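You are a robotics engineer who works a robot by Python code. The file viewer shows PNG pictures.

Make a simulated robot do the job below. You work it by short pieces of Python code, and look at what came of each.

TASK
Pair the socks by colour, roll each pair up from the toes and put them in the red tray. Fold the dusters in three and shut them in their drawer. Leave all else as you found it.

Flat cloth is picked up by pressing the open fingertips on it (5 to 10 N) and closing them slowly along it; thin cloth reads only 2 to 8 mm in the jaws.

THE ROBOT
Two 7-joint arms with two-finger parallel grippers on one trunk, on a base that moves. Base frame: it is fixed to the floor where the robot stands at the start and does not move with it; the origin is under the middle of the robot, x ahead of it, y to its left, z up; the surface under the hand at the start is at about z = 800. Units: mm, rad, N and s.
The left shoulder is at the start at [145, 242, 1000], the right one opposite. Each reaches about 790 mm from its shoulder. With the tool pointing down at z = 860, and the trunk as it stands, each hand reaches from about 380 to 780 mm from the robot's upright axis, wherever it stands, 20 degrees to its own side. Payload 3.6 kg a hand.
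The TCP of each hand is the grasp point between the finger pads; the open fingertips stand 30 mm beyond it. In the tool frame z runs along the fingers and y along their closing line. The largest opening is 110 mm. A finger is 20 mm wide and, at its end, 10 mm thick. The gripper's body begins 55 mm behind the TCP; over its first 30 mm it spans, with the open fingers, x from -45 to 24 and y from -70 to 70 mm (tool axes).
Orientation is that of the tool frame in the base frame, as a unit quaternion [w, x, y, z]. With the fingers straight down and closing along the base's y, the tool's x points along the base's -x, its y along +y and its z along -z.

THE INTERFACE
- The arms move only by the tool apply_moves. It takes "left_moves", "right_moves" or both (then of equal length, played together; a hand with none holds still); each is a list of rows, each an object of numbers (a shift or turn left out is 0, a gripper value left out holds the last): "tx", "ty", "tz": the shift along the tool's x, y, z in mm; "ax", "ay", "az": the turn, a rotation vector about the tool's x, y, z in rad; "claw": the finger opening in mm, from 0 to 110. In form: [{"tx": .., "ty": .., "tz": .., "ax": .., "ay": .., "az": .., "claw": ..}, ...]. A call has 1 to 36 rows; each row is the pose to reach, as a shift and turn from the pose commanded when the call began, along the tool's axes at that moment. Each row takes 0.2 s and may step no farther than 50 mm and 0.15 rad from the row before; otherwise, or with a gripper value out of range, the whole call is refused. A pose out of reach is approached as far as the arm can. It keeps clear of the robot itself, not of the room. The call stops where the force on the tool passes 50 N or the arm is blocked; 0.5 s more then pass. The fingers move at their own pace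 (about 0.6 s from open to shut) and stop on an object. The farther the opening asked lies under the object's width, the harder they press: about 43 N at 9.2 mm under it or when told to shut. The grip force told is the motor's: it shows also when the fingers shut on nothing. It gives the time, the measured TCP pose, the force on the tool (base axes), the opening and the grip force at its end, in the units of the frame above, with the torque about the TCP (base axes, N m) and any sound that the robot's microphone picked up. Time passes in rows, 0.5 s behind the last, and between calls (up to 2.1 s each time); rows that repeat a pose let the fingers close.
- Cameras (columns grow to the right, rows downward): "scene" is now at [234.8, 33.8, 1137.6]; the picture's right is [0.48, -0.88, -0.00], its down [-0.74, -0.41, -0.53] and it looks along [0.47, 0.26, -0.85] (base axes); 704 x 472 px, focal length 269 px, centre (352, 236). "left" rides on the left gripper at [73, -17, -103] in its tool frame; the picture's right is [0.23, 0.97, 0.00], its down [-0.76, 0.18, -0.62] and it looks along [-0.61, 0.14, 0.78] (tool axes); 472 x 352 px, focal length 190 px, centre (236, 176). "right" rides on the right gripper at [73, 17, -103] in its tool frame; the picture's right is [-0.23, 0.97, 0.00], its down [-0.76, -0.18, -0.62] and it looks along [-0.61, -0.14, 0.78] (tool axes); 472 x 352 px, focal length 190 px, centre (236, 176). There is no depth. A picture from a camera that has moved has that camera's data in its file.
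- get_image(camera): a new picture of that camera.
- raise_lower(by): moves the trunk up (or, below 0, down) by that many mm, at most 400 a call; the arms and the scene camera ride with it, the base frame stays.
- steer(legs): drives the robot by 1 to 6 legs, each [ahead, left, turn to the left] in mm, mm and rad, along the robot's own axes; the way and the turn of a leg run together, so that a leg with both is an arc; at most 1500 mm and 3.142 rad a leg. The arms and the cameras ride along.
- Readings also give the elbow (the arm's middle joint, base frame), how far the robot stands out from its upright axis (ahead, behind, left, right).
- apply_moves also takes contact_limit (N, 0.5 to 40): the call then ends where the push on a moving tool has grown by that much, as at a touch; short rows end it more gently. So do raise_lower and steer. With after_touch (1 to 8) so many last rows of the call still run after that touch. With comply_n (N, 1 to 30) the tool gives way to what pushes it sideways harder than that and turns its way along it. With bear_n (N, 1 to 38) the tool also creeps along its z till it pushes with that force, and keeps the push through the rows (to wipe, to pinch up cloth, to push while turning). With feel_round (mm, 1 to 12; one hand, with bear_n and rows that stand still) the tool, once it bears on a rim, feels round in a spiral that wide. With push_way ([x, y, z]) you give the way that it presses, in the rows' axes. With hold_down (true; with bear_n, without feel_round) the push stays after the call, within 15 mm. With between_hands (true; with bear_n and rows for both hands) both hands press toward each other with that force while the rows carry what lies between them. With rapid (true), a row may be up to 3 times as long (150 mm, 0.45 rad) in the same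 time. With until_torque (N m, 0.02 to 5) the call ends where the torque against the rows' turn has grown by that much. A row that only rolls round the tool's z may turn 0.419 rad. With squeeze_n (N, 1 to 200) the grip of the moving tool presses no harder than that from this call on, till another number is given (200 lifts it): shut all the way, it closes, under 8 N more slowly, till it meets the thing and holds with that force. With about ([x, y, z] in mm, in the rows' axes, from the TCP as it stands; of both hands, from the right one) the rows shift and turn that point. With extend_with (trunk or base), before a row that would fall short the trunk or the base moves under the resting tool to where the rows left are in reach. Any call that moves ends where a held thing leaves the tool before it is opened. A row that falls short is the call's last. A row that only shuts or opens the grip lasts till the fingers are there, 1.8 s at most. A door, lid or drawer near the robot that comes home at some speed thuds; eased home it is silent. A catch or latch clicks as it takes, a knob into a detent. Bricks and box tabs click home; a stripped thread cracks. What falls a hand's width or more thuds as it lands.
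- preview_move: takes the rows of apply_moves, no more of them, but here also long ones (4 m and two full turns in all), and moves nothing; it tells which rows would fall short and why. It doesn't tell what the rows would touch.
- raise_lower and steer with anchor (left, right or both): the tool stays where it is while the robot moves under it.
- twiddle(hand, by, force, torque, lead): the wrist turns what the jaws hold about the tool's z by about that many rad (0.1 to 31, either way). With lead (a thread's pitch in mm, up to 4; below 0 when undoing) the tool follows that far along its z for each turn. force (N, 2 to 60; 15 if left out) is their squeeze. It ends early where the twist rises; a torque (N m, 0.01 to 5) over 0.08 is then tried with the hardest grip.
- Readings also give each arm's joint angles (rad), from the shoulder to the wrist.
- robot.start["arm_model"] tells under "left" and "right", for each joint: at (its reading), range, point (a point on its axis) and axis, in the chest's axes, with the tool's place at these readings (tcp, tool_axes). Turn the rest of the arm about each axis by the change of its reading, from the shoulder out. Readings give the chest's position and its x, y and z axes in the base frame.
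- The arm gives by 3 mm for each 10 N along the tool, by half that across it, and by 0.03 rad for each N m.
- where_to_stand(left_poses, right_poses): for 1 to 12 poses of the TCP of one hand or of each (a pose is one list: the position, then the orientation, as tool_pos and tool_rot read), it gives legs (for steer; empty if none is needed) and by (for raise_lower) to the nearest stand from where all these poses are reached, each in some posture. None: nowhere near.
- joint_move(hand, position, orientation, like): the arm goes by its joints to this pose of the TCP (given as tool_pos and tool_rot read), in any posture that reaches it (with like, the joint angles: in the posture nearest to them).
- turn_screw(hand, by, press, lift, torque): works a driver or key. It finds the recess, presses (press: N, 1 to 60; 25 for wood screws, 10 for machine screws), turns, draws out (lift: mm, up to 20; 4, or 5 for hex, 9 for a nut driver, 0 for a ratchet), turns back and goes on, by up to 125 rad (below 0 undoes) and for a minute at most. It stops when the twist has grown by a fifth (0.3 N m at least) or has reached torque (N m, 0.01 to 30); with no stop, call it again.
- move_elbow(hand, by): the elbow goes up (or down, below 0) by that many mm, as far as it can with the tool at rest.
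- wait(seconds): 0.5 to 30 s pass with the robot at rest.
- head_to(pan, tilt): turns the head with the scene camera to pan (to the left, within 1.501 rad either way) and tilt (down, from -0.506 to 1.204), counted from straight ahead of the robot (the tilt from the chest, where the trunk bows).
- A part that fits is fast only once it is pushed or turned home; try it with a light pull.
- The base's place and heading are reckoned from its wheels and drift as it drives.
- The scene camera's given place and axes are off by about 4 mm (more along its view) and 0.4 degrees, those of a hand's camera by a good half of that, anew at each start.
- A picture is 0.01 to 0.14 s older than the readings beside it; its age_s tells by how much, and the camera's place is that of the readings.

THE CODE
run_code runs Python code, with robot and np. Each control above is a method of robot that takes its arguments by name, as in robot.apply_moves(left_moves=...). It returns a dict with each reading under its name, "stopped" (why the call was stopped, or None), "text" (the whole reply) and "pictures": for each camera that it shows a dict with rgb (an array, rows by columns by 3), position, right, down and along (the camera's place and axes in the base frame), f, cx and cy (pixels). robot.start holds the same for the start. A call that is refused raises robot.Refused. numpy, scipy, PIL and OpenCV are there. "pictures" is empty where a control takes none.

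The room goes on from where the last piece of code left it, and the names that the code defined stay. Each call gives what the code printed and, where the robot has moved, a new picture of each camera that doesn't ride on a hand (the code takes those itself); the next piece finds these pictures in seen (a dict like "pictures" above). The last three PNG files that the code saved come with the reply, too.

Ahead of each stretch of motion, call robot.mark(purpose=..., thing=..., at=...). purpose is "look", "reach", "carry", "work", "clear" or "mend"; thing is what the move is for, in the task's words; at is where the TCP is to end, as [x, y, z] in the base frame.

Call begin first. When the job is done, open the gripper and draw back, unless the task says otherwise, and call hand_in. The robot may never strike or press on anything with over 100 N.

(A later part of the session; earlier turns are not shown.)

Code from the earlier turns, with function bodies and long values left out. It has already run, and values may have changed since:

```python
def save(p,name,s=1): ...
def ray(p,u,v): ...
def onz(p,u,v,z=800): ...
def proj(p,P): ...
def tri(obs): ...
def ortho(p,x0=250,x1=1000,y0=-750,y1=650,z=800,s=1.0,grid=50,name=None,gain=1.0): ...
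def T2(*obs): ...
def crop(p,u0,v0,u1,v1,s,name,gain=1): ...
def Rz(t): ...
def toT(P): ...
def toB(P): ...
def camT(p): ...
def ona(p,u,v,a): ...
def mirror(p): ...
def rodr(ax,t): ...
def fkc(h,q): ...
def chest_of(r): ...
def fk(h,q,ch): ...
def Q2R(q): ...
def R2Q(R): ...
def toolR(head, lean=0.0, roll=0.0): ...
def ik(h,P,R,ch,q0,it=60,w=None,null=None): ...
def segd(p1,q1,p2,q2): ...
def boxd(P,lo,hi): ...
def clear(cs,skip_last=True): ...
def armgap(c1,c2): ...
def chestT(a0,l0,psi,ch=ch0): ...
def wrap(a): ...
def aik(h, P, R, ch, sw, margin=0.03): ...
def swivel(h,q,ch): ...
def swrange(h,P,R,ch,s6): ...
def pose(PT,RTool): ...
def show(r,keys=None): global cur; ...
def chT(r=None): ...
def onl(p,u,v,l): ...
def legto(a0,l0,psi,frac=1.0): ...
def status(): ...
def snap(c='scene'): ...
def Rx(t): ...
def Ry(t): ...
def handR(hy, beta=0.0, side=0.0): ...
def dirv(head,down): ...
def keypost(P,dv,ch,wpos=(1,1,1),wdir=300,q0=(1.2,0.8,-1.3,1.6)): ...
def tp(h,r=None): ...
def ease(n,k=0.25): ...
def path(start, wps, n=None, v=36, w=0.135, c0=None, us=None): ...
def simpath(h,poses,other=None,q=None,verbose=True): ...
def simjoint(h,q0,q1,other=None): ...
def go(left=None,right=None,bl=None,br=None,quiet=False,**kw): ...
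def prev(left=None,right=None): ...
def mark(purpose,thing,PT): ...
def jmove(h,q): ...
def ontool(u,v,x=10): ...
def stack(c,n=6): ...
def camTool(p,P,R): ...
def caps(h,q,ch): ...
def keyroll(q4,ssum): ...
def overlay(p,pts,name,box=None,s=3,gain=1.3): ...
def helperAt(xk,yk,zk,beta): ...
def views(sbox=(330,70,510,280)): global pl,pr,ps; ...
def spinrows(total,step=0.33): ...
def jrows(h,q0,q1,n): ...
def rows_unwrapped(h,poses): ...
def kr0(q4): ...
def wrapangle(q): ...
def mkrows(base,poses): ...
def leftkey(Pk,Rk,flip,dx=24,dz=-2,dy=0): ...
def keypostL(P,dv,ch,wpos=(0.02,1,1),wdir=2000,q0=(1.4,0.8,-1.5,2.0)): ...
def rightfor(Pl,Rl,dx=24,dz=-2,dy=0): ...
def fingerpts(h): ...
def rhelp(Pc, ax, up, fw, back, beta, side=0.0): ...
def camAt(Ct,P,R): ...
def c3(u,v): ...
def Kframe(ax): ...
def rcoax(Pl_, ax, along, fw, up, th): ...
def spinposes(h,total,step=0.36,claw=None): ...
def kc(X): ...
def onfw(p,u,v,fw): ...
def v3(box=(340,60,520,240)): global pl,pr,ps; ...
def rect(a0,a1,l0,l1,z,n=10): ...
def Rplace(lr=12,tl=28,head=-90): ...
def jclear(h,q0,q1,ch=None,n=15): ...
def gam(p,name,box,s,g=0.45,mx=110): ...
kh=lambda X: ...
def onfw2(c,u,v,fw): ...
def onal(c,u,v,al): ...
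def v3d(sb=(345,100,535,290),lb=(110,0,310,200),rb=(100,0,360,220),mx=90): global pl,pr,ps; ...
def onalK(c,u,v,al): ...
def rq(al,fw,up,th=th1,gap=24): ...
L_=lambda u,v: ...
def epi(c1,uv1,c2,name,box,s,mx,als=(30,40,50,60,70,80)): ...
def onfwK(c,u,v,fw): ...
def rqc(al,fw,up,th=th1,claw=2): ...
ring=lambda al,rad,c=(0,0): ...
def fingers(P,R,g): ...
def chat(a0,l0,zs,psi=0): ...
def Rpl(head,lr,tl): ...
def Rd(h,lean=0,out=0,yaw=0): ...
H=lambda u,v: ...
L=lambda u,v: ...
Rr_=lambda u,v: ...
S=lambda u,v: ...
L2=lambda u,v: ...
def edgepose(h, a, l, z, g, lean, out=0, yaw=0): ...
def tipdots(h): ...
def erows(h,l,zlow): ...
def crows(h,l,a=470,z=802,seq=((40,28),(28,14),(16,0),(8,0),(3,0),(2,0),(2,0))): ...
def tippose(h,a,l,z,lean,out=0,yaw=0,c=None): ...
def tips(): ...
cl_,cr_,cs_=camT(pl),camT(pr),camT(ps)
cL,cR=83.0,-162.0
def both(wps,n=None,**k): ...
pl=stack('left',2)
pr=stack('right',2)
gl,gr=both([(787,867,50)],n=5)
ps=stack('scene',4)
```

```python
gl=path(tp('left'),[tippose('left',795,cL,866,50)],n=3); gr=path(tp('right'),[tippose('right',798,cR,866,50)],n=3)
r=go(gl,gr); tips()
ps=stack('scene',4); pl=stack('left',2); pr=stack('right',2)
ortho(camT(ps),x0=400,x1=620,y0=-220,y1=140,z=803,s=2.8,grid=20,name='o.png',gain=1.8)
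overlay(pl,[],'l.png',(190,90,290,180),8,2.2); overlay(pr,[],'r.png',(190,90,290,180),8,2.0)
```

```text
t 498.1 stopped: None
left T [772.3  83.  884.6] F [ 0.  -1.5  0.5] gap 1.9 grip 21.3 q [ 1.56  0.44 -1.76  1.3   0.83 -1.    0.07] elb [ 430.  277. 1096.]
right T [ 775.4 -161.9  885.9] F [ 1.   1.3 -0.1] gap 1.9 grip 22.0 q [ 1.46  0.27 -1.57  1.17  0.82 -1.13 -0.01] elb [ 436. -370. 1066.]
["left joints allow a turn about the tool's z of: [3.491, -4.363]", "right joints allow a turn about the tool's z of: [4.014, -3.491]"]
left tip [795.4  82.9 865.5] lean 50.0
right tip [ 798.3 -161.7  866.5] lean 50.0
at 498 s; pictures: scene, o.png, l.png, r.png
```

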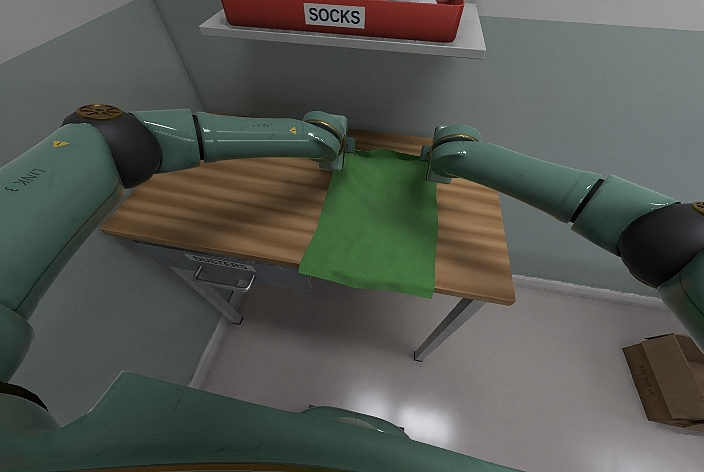

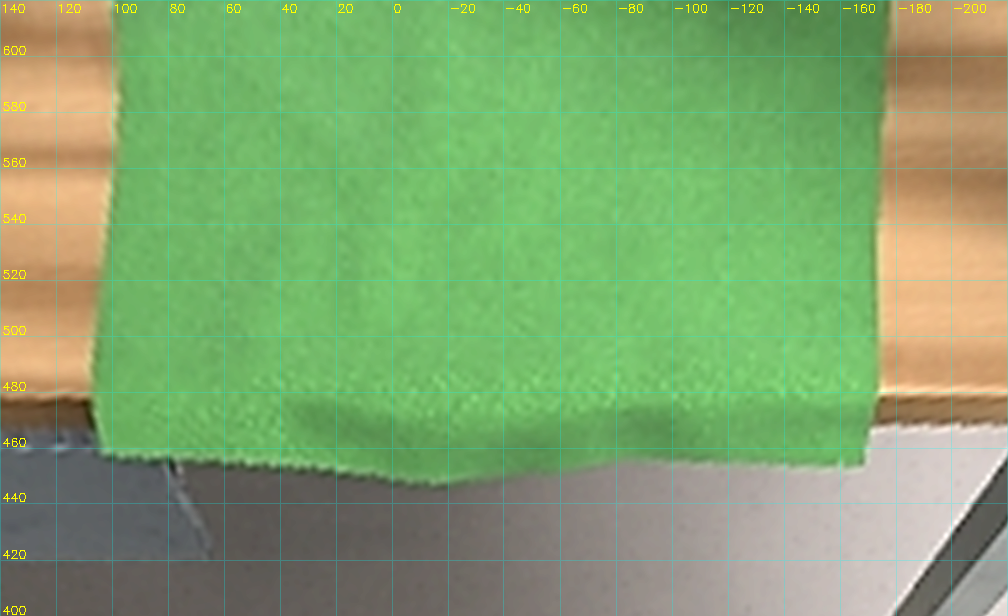

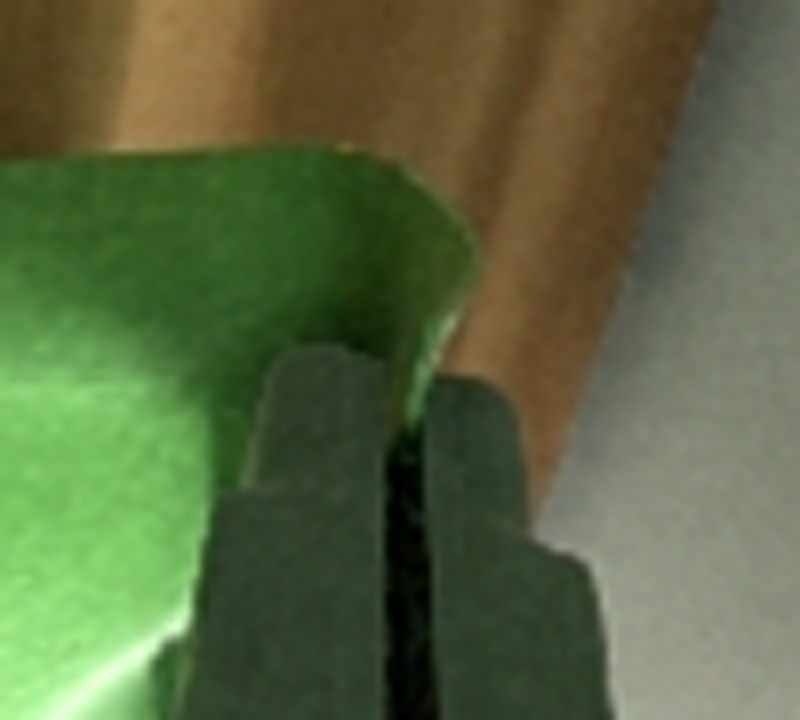

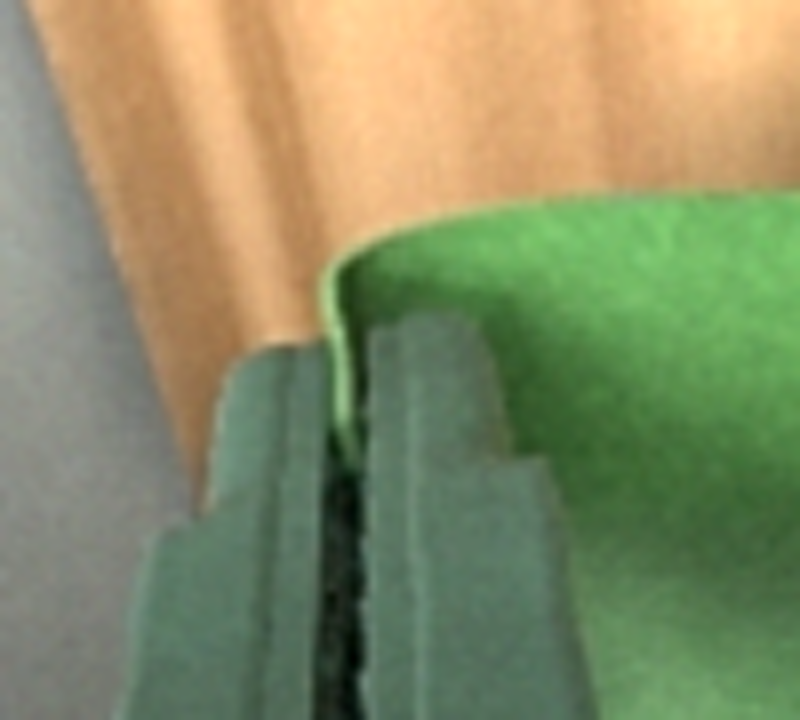

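```python
gl,gr=both([(745,892,48),(690,899,46),(640,872,45),(610,826,45)],v=22)
print(len(gl)); simpath('left',gl); simpath('right',gr)
if 'every row' in prev(gl,gr):
    mark('work','duster: fold the first third',gl[-1][0])
    r=go(gl,gr); tips()
ps=stack('scene',3); pl=stack('left',2); pr=stack('right',2)
ortho(camT(ps),x0=420,x1=780,y0=-220,y1=140,z=806,s=2.6,grid=20,name='o.png',gain=1.8)
overlay(pl,[],'l.png',(100,40,420,220),3,1.9); overlay(pr,[],'r.png',(50,40,370,220),3,1.7)
```

```text
13
sim left 13 rows err 0.0 gap 125 {'shelf': 83, 'tray': 104, 'table': 40, 'towel': 111} qend [ 1.47  0.69 -1.85  2.02  0.78 -1.49  0.55]
sim right 13 rows err 0.0 gap 126 {'shelf': 83, 'tray': 109, 'brR': 105, 'table': 40} qend [ 1.3   0.52 -1.64  1.93  0.82 -1.69  0.52]
preview: every row is in reach
t 501.0 stopped: None
left T [589.   82.3 847.9] F [-0.  -1.2  0.5] gap 1.9 grip 21.7 q [ 1.49  0.69 -1.86  2.03  0.78 -1.5   0.56] elb [ 390.  347. 1081.]
right T [ 588.6 -161.1  847.3] F [ 1.3  0.9 -0.5] gap 1.9 grip 21.6 q [ 1.33  0.51 -1.66  1.94  0.84 -1.69  0.55] elb [ 400. -440. 1035.]
["left joints allow a turn about the tool's z of: [4.014, -3.84]", "right joints allow a turn about the tool's z of: [3.665, -4.189]"]
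left tip [610.2  82.3 826.7] lean 45.0
right tip [ 609.8 -161.2  826. ] lean 45.0
at 501 s; pictures: scene, o.png, l.png, r.png
```

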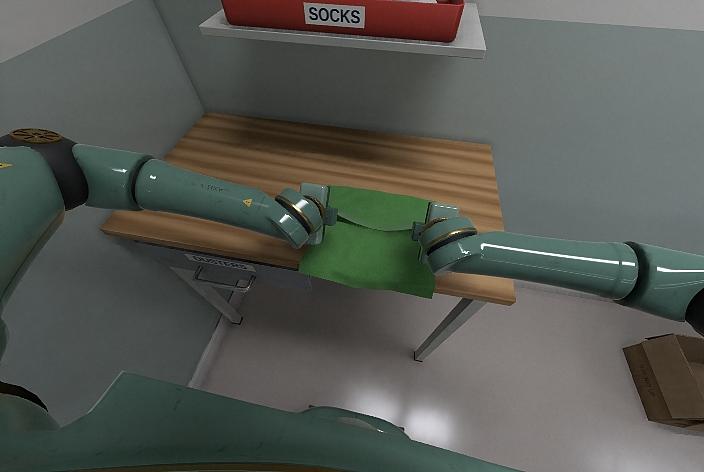

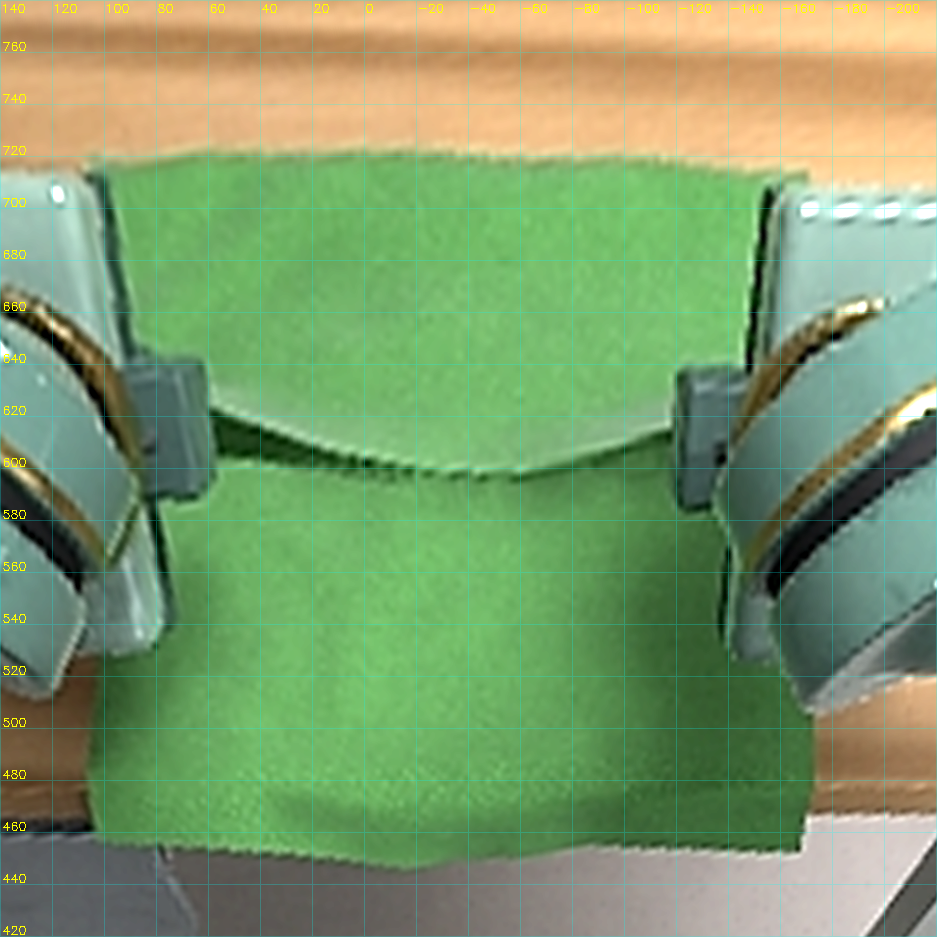

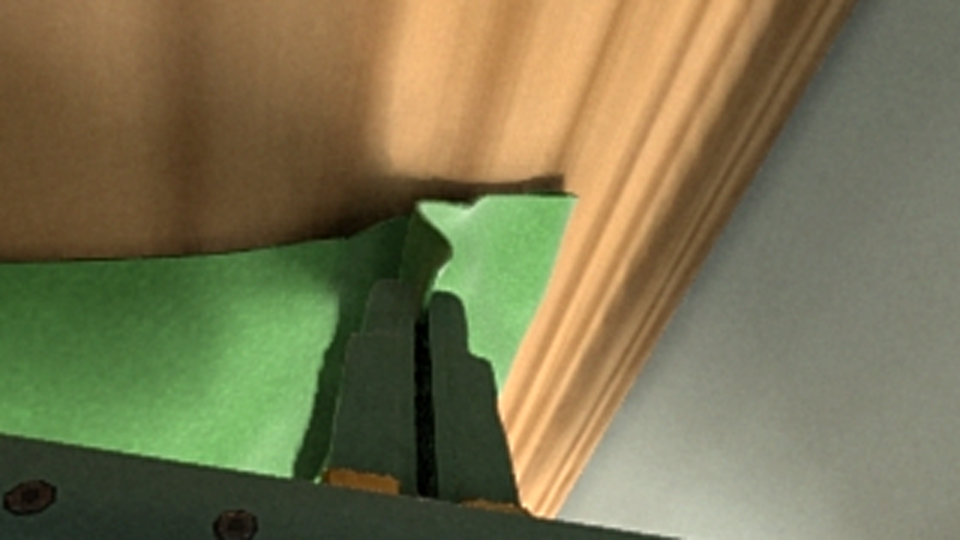

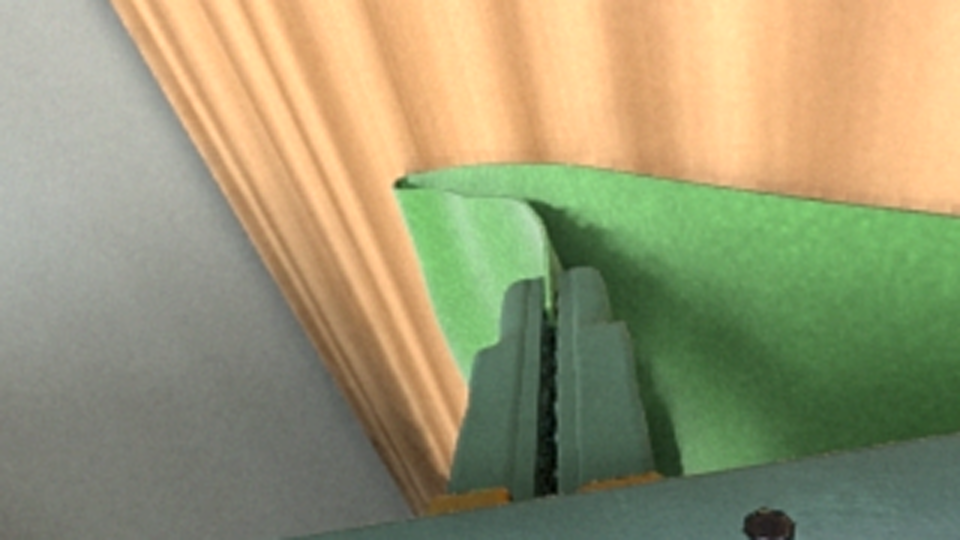

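```python
ortho(camT(pl),x0=540,x1=750,y0=40,y1=160,z=806,s=4.5,grid=10,name='l.png',gain=2.0)
ortho(camT(pr),x0=540,x1=750,y0=-230,y1=-110,z=806,s=4.5,grid=10,name='r.png',gain=1.7)
```

```text
at 501 s; pictures: l.png, r.png
```

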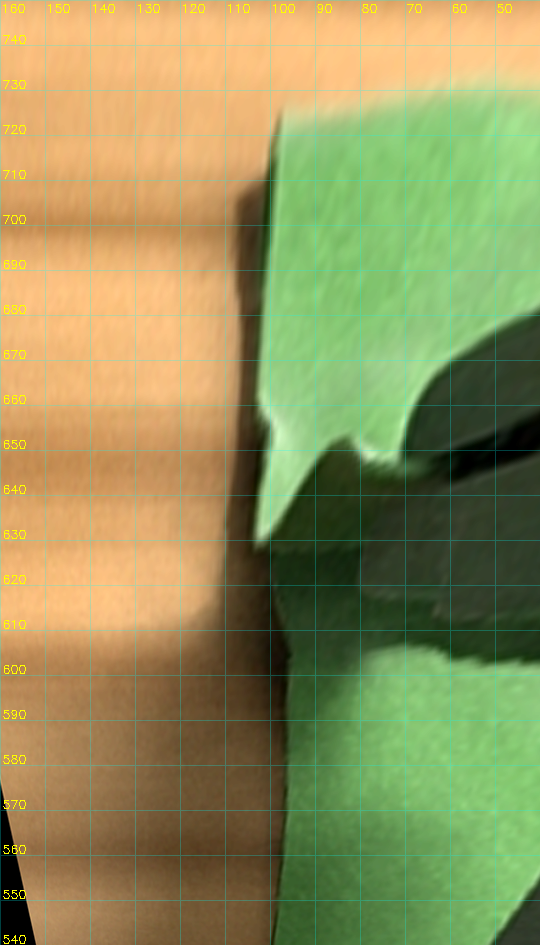

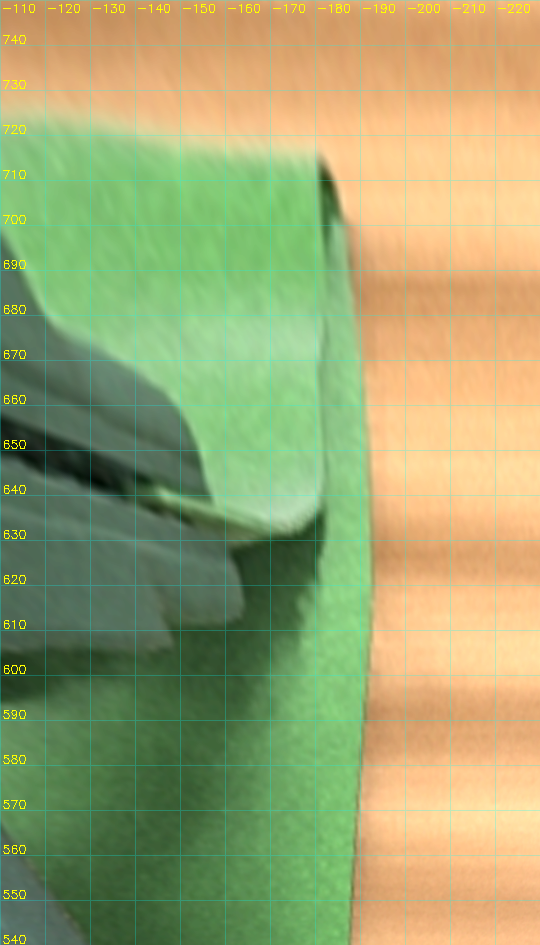

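```python
def both2(wps,lL,lR,n=None,**k):
    gl=path(tp('left'),[tippose('left',a,lL,z,ln) for a,z,ln in wps],n=n,**k)
    gr=path(tp('right'),[tippose('right',a,lR,z,ln) for a,z,ln in wps],n=len(gl))
    return gl,gr
gl,gr=both2([(600,817,45)],75.5,-168.5,n=3)
def rel(h,l):
    out=[edgepose(h,599,l,816.5,6,45)[:2]+(14,),edgepose(h,597,l,816.5,13,45)[:2]+(18,),edgepose(h,592,l,816.5,18,45),edgepose(h,582,l,819,22,45),edgepose(h,566,l,830,28,44)]
    return out
gl+=rel('left',75.5); gr+=rel('right',-168.5)
if 'every row' in prev(gl,gr):
    r=go(gl,gr)
ps=stack('scene',3); pl=stack('left',2); pr=stack('right',2)
ortho(camT(ps),x0=420,x1=780,y0=-220,y1=140,z=806,s=2.6,grid=20,name='o.png',gain=1.8)
overlay(pl,[],'l.png',(100,40,420,220),3,1.9); overlay(pr,[],'r.png',(50,40,370,220),3,1.7)
```

```text
preview: every row is in reach
t 503.3 stopped: None
left T [554.7  75.6 861.6] F [-0.4 -1.   0.2] gap 28.5 grip 0.0 q [ 1.48  0.7  -1.84  2.16  0.86 -1.65  0.64] elb [ 388.  351. 1080.]
right T [ 555.2 -168.5  861. ] F [ 1.1  1.1 -0.3] gap 28.5 grip 0.1 q [ 1.31  0.56 -1.64  2.09  0.89 -1.83  0.62] elb [ 392. -454. 1033.]
["left joints allow a turn about the tool's z of: [4.189, -3.84]", "right joints allow a turn about the tool's z of: [3.665, -4.189]"]
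at 503 s; pictures: scene, o.png, l.png, r.png
```

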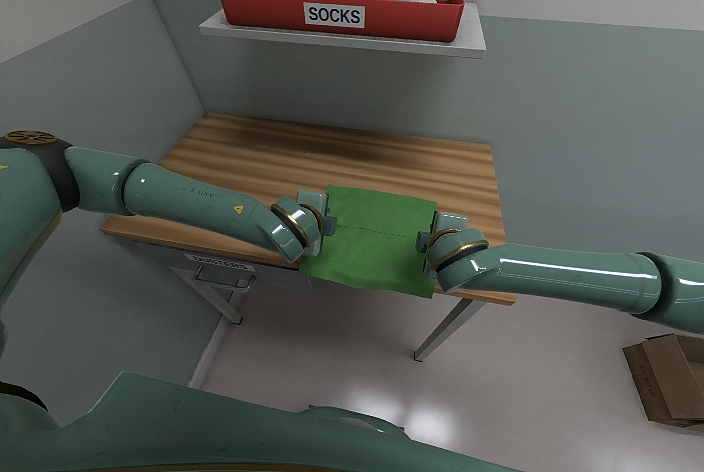

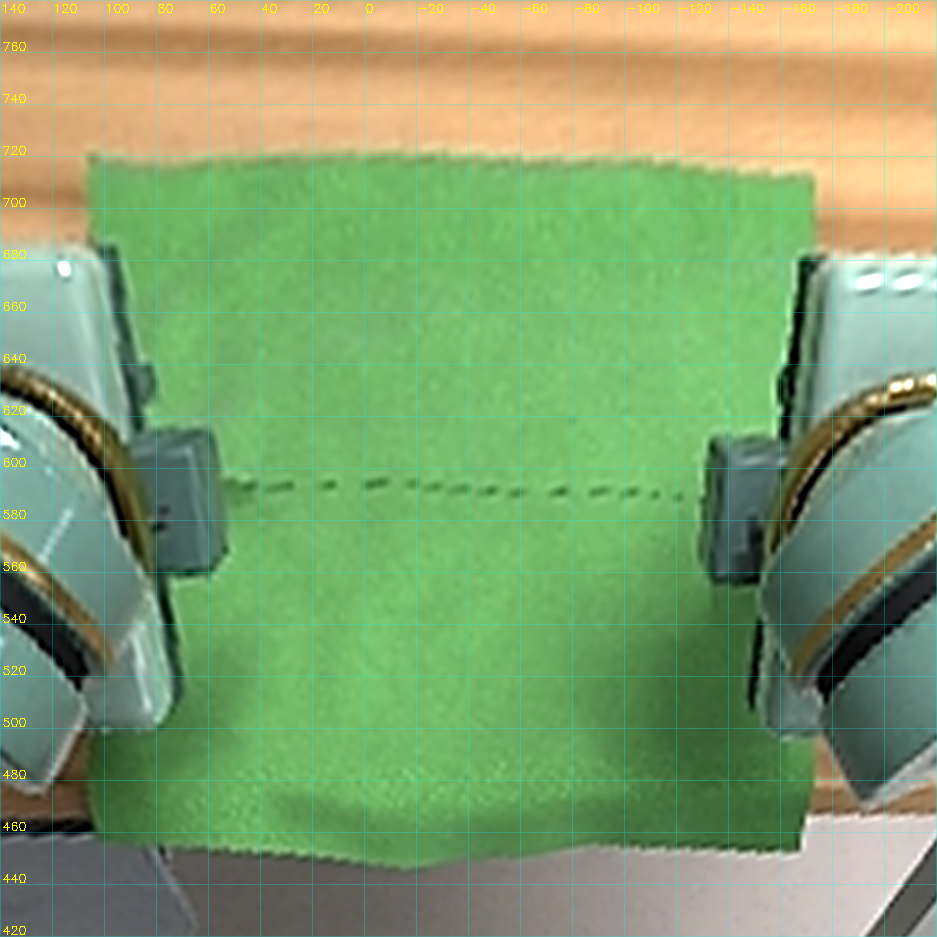

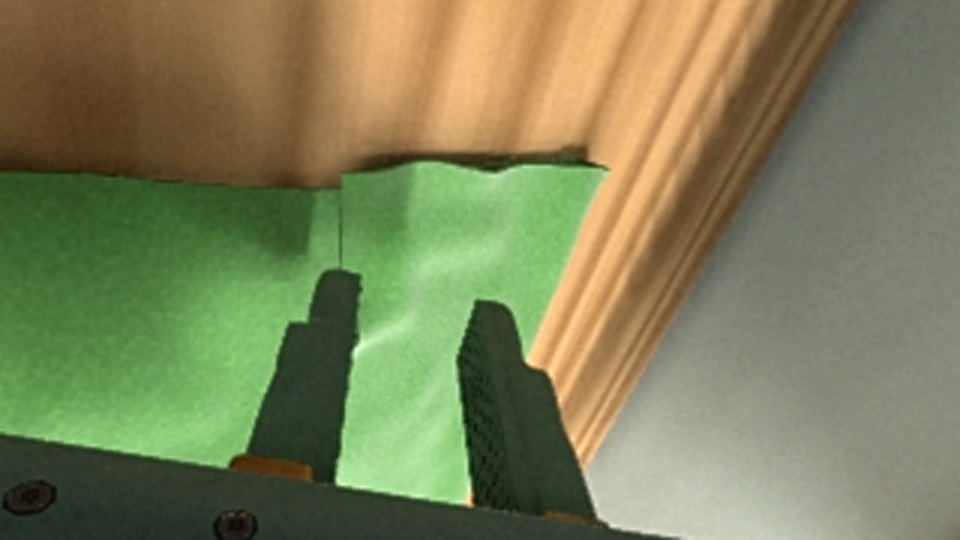

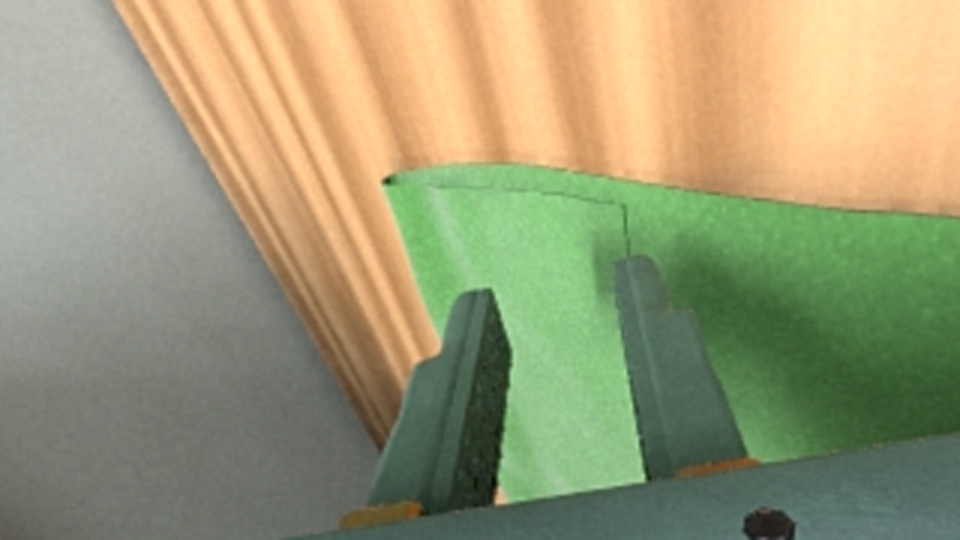

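```python
def pre(h,l,l0):
    return [edgepose(h,490,(l+l0)/2,838,50,42),edgepose(h,438,l,812,72,40),edgepose(h,438,l,768,84,40)]
gl=path(tp('left'),pre('left',86,76),c0=28,v=28); gr=path(tp('right'),pre('right',-163,-168),c0=28,n=len(gl))
for P,R,c in gl:
    yu=R[:,1]*np.sign(R[0,1]); print((P+30*R[:,2]-yu*c/2).round(),(P+30*R[:,2]+yu*c/2).round())
simpath('left',gl); simpath('right',gr)
if 'every row' in prev(gl,gr):
    mark('reach','duster: overhanging corners',[452,86,826])
    r=go(gl,gr); status()
pl=stack('left',3); pr=stack('right',3)
edge=[[475.5,l,802] for l in range(-300,200,10)]
overlay(pl,edge,'l.png',(130,50,350,210),4.5,1.6); overlay(pr,edge,'r.png',(120,50,340,210),4.5,1.4)
```

```text
[556.  76. 834.] [578.  76. 855.]
[537.  77. 838.] [563.  77. 863.]
[514.  79. 840.] [545.  79. 869.]
[491.  81. 838.] [528.  81. 871.]
[463.  84. 830.] [508.  84. 869.]
[440.  86. 816.] [493.  86. 861.]
[437.  86. 799.] [495.  86. 848.]
[437.  86. 779.] [499.  86. 831.]
[438.  86. 768.] [502.  86. 822.]
sim left 9 rows err 0.0 gap 125 {'table': 65, 'towel': 93} qend [ 1.33  0.75 -1.97  2.37  0.76 -1.86  0.88]
sim right 9 rows err 0.0 gap 123 {'table': 64} qend [ 1.15  0.54 -1.77  2.27  0.89 -2.09  0.9 ]
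preview: every row is in reach
t 505.9 stopped: None
left T [450.6  86.7 818.4] F [-0.4 -0.8  0.2] gap 84.5 grip 0.2 q [ 1.34  0.74 -1.98  2.37  0.76 -1.86  0.89] elb [ 364.  361. 1046.]
right T [ 450.4 -162.6  818.3] F [1.2 1.  0. ] gap 84.5 grip 0.1 q [ 1.16  0.53 -1.77  2.27  0.89 -2.09  0.91] elb [ 372. -447.  992.]
["left joints allow a turn about the tool's z of: [4.363, -3.84]", "right joints allow a turn about the tool's z of: [3.491, -4.538]"]
left swivel 1 {'shelf': 329, 'tray': 348, 'brL': 436, 'brR': 461, 'wallL': 176, 'wallB': 515, 'table': 86, 'towel': 98, 'rail': 166}
right swivel -15 {'shelf': 337, 'tray': 357, 'brL': 593, 'brR': 414, 'wallL': 702, 'wallB': 516, 'table': 86, 'towel': 630, 'rail': 670}
gap 129 base [ 58. -70.   0.] -0.005
at 506 s; pictures: scene, l.png, r.png
```

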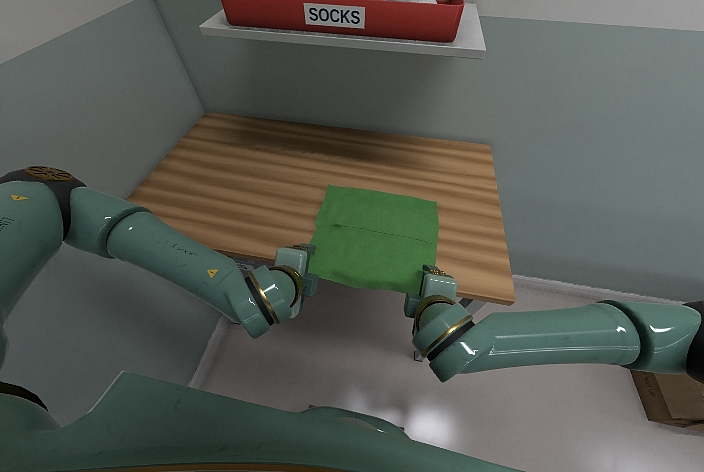

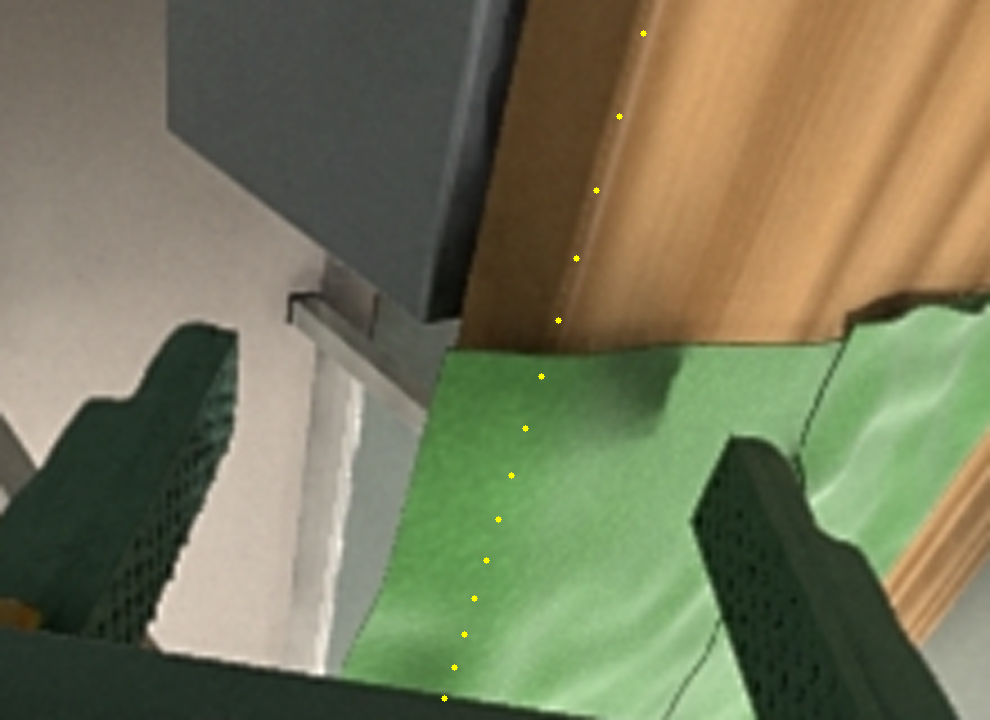

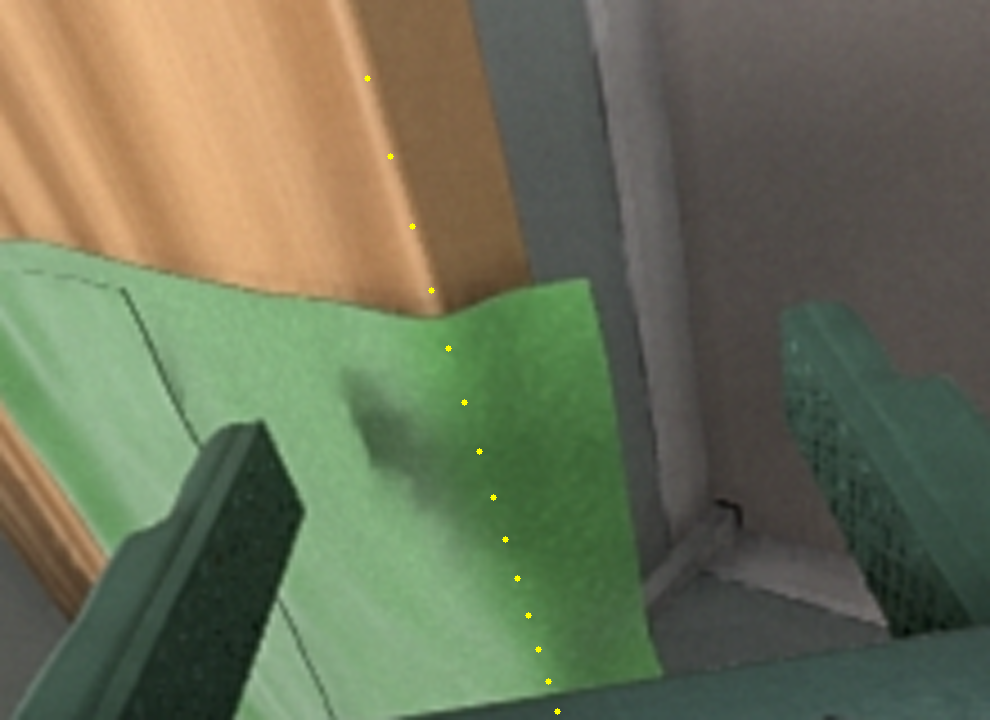

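```python
cl_,cr_=camT(pl),camT(pr)
def onl(c,u,v,l):
    o=c['position']; d=ray(c,u,v); return (o+d*(l-o[1])/d[1]).round(1)
def ona(c,u,v,a):
    o=c['position']; d=ray(c,u,v); return (o+d*(a-o[0])/d[0]).round(1)
L=lambda u,v:(cl_,130+u/4.5,50+v/4.5); Rr_=lambda u,v:(cr_,120+u/4.5,50+v/4.5)
print('left edge at table',onz(*L(555,352),804).round(1),'corner',[onl(*L(447,349),l) for l in (102,105,108)])
print('right edge at table',onz(*Rr_(438,318),804).round(1),'corner',[onl(*Rr_(586,279),l) for l in (-184,-187,-190)])
print('E0 corners',onz(*L(847,320),807).round(),onz(*Rr_(122,289),807).round())
print('table lower edge',ona(*L(480,230),475.5),ona(*Rr_(510,190),475.5))
for a in (480,485,490,495): print('drawer',a,ona(*L(425,322),a),ona(*L(168,130),a))
```

```text
left edge at table [474.6 105.6 804. ] corner [array([461.9, 102. , 792.8]), array([457.2, 105. , 797.6]), array([452.6, 108. , 802.5])]
right edge at table [ 473.4 -186.5  804. ] corner [array([ 461.2, -184. ,  781.8]), array([ 455.9, -187. ,  788. ]), array([ 450.7, -190. ,  794.1])]
E0 corners [569. 103. 807.] [ 576. -185.  807.]
table lower edge [475.5 115.8 780.1] [ 475.5 -197.4  779.7]
drawer 480 [480.   92.2 766. ] [480.   92.3 652. ]
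drawer 485 [485.   89.  760.5] [485.   89.2 641.2]
drawer 490 [490.   85.9 754.9] [490.   86.1 630.3]
drawer 495 [495.   82.7 749.3] [495.   82.9 619.4]
at 506 s; pictures: none, as the robot has not moved
```

```python
def erows(h,l,zlow):
    seq=[(447,zlow+1,82),(458,zlow,80),(467,zlow,80),(470,zlow+7,76),(470,(zlow+801)/2+3,66),(470,796,54),(470,803,46)]
    return [edgepose(h,a,l,z,g,40)[:2]+(g-6 if i>3 else g,) for i,(a,z,g) in enumerate(seq)]
gl=erows('left',88,771); gr=erows('right',-169,763)
if 'every row' in prev(gl,gr):
    r=go(gl,gr,contact_limit=4)
    if not r['stopped']:
        r=go(crows('left',88,469,805.5),crows('right',-169,469,804),squeeze_n=20)
pl=stack('left',2); pr=stack('right',2)
overlay(pl,edge,'l.png',(150,60,350,210),5,1.6); overlay(pr,edge,'r.png',(120,60,320,210),5,1.4)
```

```text
preview: every row is in reach
t 509.1 stopped: None
left T [468.9  87.6 840.4] F [-0.1 -1.3  0. ] gap 45.4 grip 0.0 q [ 1.41  0.76 -1.95  2.38  0.83 -1.82  0.84] elb [ 369.  367. 1064.]
right T [ 468.7 -169.5  840.7] F [ 1.1  0.7 -0.5] gap 45.6 grip 0.0 q [ 1.22  0.57 -1.73  2.29  0.95 -2.06  0.87] elb [ 379. -458. 1011.]
["left joints allow a turn about the tool's z of: [4.363, -3.84]", "right joints allow a turn about the tool's z of: [3.491, -4.538]"]
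t 511.3 stopped: None
left T [450.8  88.3 830.4] F [ 0.5 -0.6  3.4] gap 1.9 grip 42.9 q [ 1.36  0.76 -1.97  2.4   0.8  -1.89  0.9 ] elb [ 365.  365. 1052.]
right T [ 450.2 -169.   827.5] F [1.1 1.6 0.2] gap 1.8 grip 43.0 q [ 1.19  0.55 -1.78  2.3   0.93 -2.11  0.93] elb [ 375. -452. 1001.]
["left joints allow a turn about the tool's z of: [4.363, -3.84]", "right joints allow a turn about the tool's z of: [3.491, -4.538]"]
at 511 s; pictures: scene, l.png, r.png
```

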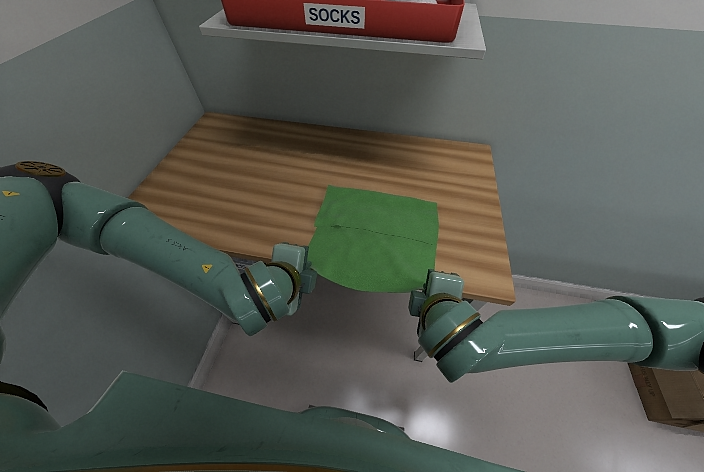

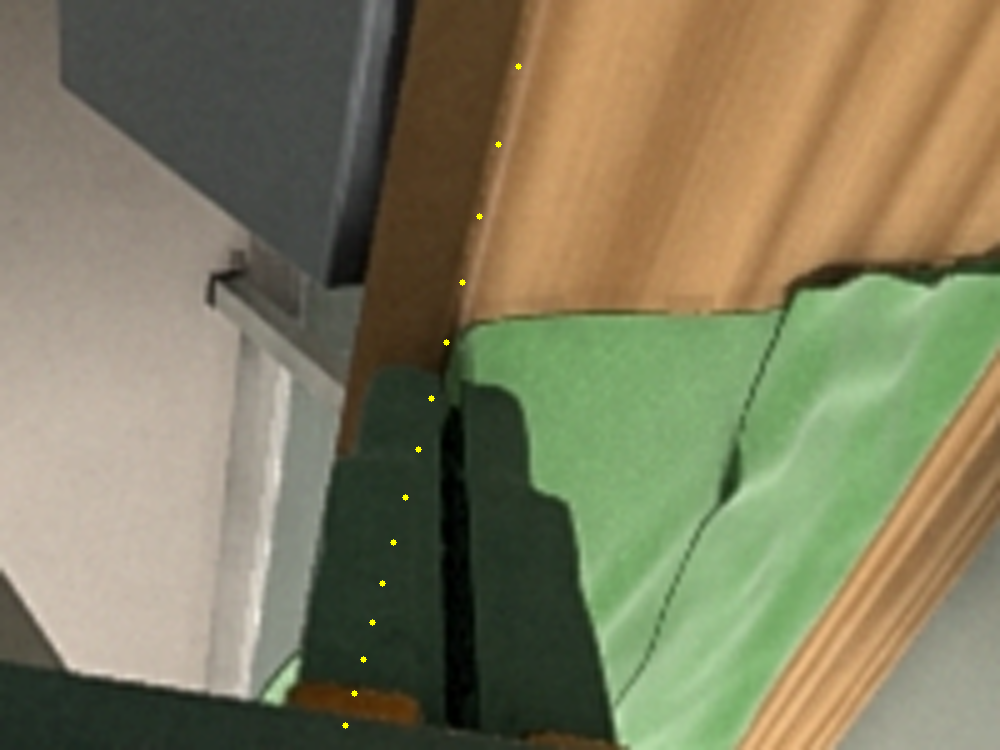

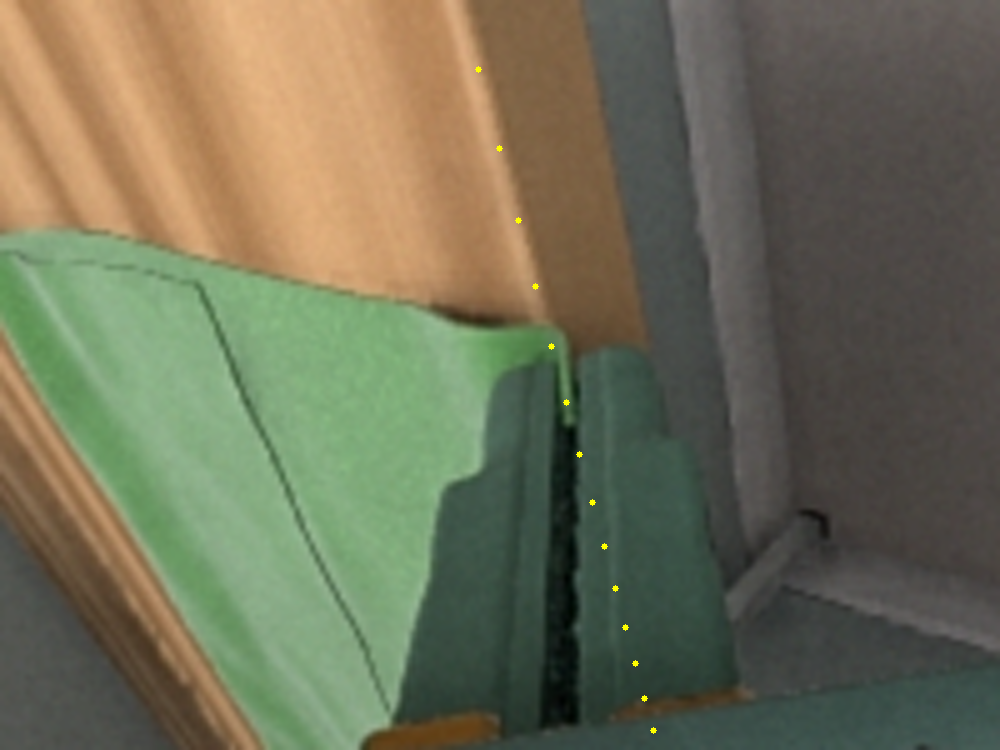

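```python
wps=[(478,832,38),(503,870,33),(560,905,24),(620,900,12),(664,868,2),(688,832,-5)]
gl=path(tp('left'),[tippose('left',a+4*i/5,88-2*i/5,z,ln) for i,(a,z,ln) in enumerate(wps)],v=24)
gr=path(tp('right'),[tippose('right',a,-169-1*i/5,z,ln) for i,(a,z,ln) in enumerate(wps)],n=len(gl))
print(len(gl)); simpath('left',gl); simpath('right',gr)
if 'every row' in prev(gl,gr):
    mark('work','duster: fold the second third',gl[-1][0])
    r=go(gl,gr); tips(); status()
ps=stack('scene',3); pl=stack('left',2); pr=stack('right',2)
ortho(camT(ps),x0=520,x1=780,y0=-220,y1=140,z=808,s=2.6,grid=20,name='o.png',gain=1.8)
overlay(pl,[],'l.png',(80,40,400,220),3,1.9); overlay(pr,[],'r.png',(70,40,390,220),3,1.7)
```

```text
18
sim left 18 rows err 0.0 gap 137 {'shelf': 12, 'tray': 32, 'table': 97, 'towel': 88, 'rail': 106} qend [ 1.58  0.18 -1.61  0.67  2.12 -1.78 -0.52]
sim right 18 rows err 0.0 gap 137 {'shelf': 14, 'tray': 47, 'brR': 98, 'table': 96} qend [ 1.49  0.   -1.29  0.54  1.86 -1.91 -0.45]
preview: every row is in reach
t 515.4 stopped: None
left T [693.9  84.8 858.9] F [-0.2 -0.3 -0.3] gap 1.9 grip 21.8 q [ 1.57  0.18 -1.58  0.68  2.1  -1.8  -0.52] elb [ 449.  197. 1098.]
right T [ 690.9 -170.3  862.2] F [-0.2  0.3 -0.4] gap 1.9 grip 22.4 q [ 1.49  0.02 -1.28  0.58  1.86 -1.92 -0.43] elb [ 445. -292. 1082.]
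["left joints allow a turn about the tool's z of: [2.443, -3.665]", "right joints allow a turn about the tool's z of: [3.491, -2.618]"]
left tip [691.2  84.8 829. ] lean -5.0
right tip [ 688.4 -170.1  832.3] lean -5.0
left swivel -1 {'shelf': 15, 'tray': 36, 'brL': 186, 'brR': 203, 'wallL': 340, 'wallB': 209, 'table': 107, 'towel': 264, 'rail': 279}
right swivel -20 {'shelf': 15, 'tray': 48, 'brL': 417, 'brR': 99, 'wallL': 711, 'wallB': 213, 'table': 111, 'towel': 689, 'rail': 691}
gap 137 base [ 58. -70.   0.] -0.005
at 515 s; pictures: scene, o.png, l.png, r.png
```

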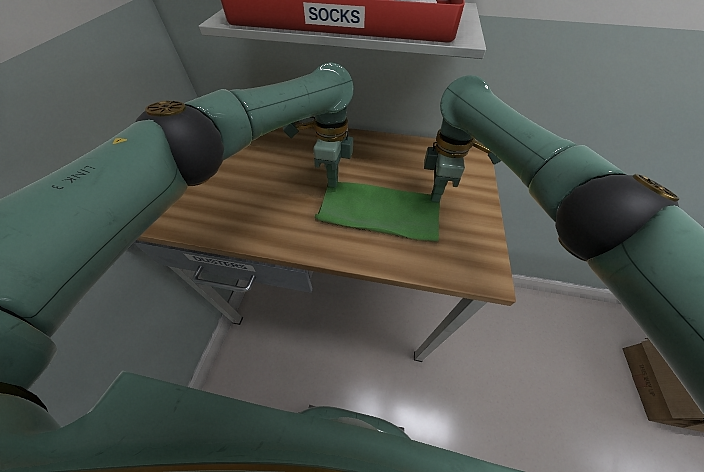

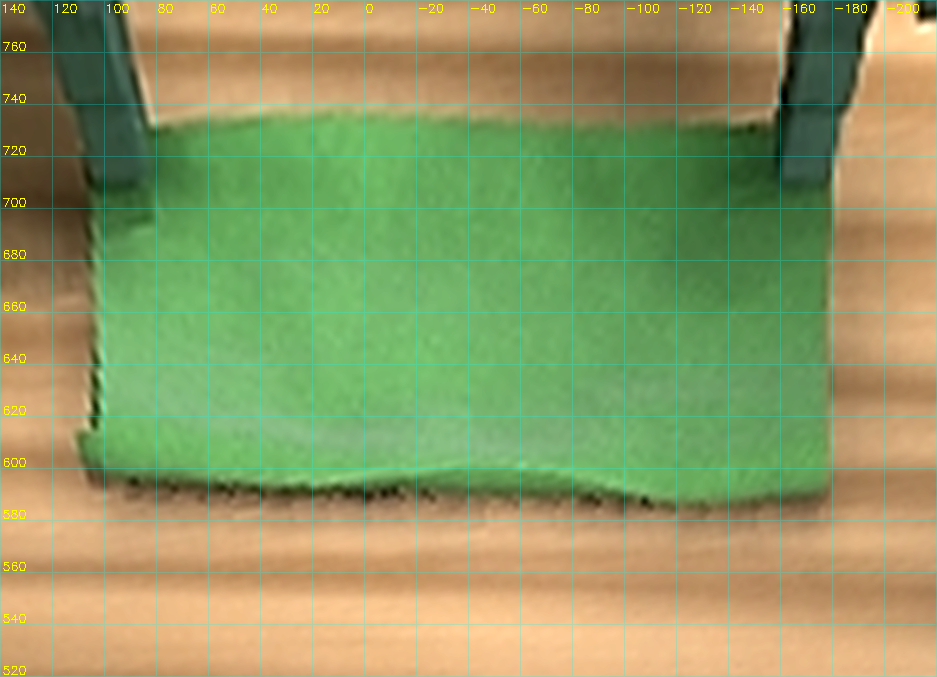

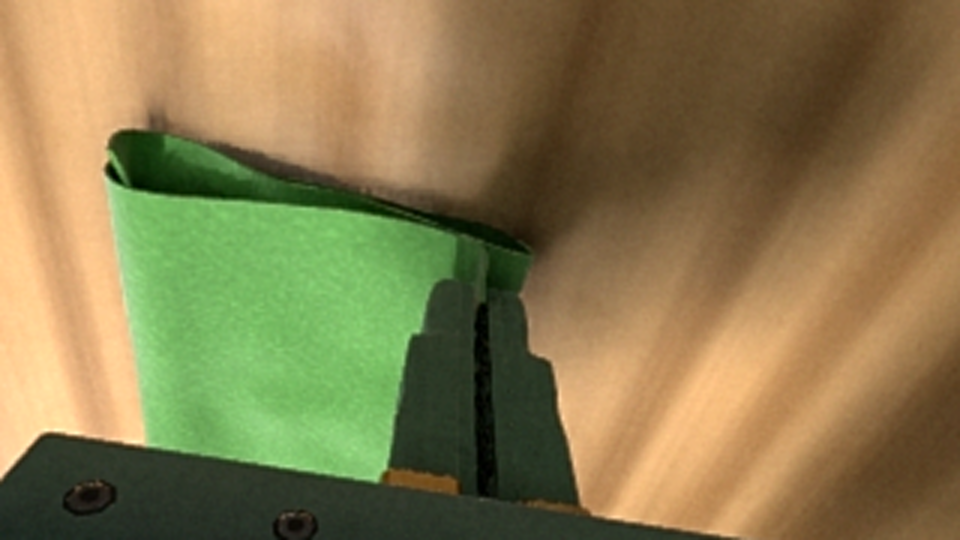

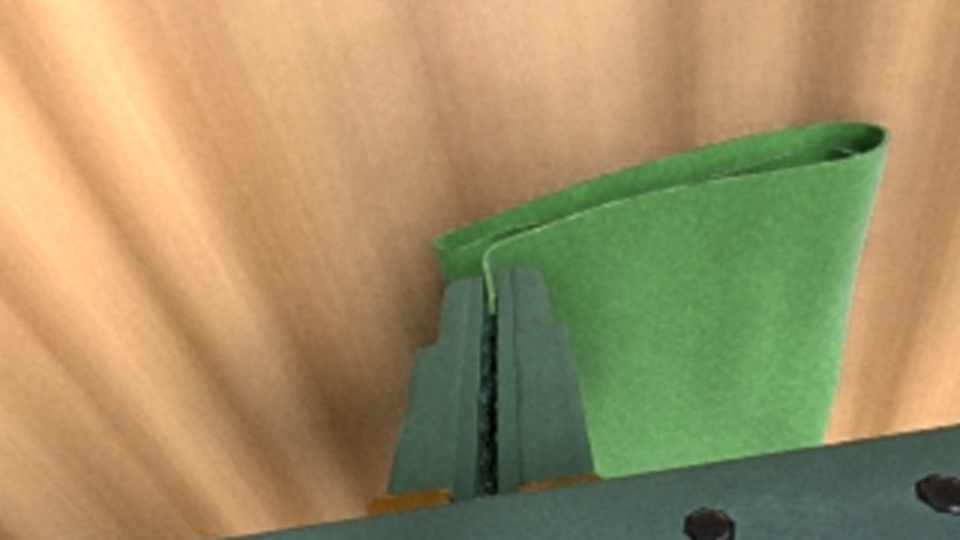

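```python
def land(h,l,a):
    return [tippose(h,a+1,l,824,-4),tippose(h,a,l,817,-3),edgepose(h,a-1,l,816.5,8,-2)[:2]+(16,),edgepose(h,a-1,l,816.5,16,0)[:2]+(20,),edgepose(h,a,l,817,20,2),
            edgepose(h,a,l,826,24,7),edgepose(h,a-2,l,840,28,13),edgepose(h,a-18,l,856,32,18),edgepose(h,a-45,l,868,36,20)]
gl=land('left',85,690); gr=land('right',-171,685)
simpath('left',gl); simpath('right',gr)
if 'every row' in prev(gl,gr):
    mark('clear','duster',gl[-1][0])
    r=go(gl,gr); status()
ps=stack('scene',4); pl=stack('left',2); pr=stack('right',2)
ortho(camT(ps),x0=520,x1=780,y0=-220,y1=140,z=808,s=2.6,grid=20,name='o.png',gain=1.8)
overlay(pl,[],'l.png',(80,40,400,220),3,1.9); overlay(pr,[],'r.png',(70,40,390,220),3,1.7)
```

```text
sim left 9 rows err 0.0 gap 136 {'shelf': 22, 'tray': 42, 'table': 97} qend [ 1.67  0.57 -1.7   1.61  1.61 -1.47 -0.02]
sim right 9 rows err 0.0 gap 137 {'shelf': 25, 'tray': 56, 'brR': 104, 'table': 97} qend [ 1.46  0.42 -1.4   1.55  1.54 -1.76  0.08]
preview: every row is in reach
t 517.6 stopped: None
left T [651.9  85.9 903. ] F [ 0.  -0.4 -0.3] gap 35.7 grip 0.0 q [ 1.68  0.57 -1.7   1.61  1.61 -1.48 -0.01] elb [ 419.  316. 1132.]
right T [ 645.8 -169.9  903.1] F [ 0.7  0.8 -0.9] gap 36.5 grip 0.0 q [ 1.45  0.42 -1.38  1.56  1.53 -1.78  0.1 ] elb [ 426. -414. 1073.]
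["left joints allow a turn about the tool's z of: [2.967, -2.967]", "right joints allow a turn about the tool's z of: [2.793, -2.967]"]
left swivel 5 {'shelf': 101, 'tray': 122, 'brL': 240, 'brR': 256, 'wallL': 223, 'wallB': 291, 'table': 134, 'towel': 145, 'rail': 157}
right swivel -13 {'shelf': 105, 'tray': 132, 'brL': 448, 'brR': 170, 'wallL': 709, 'wallB': 298, 'table': 134, 'towel': 656, 'rail': 654}
gap 135 base [ 58. -70.   0.] -0.005
at 518 s; pictures: scene, o.png, l.png, r.png
```

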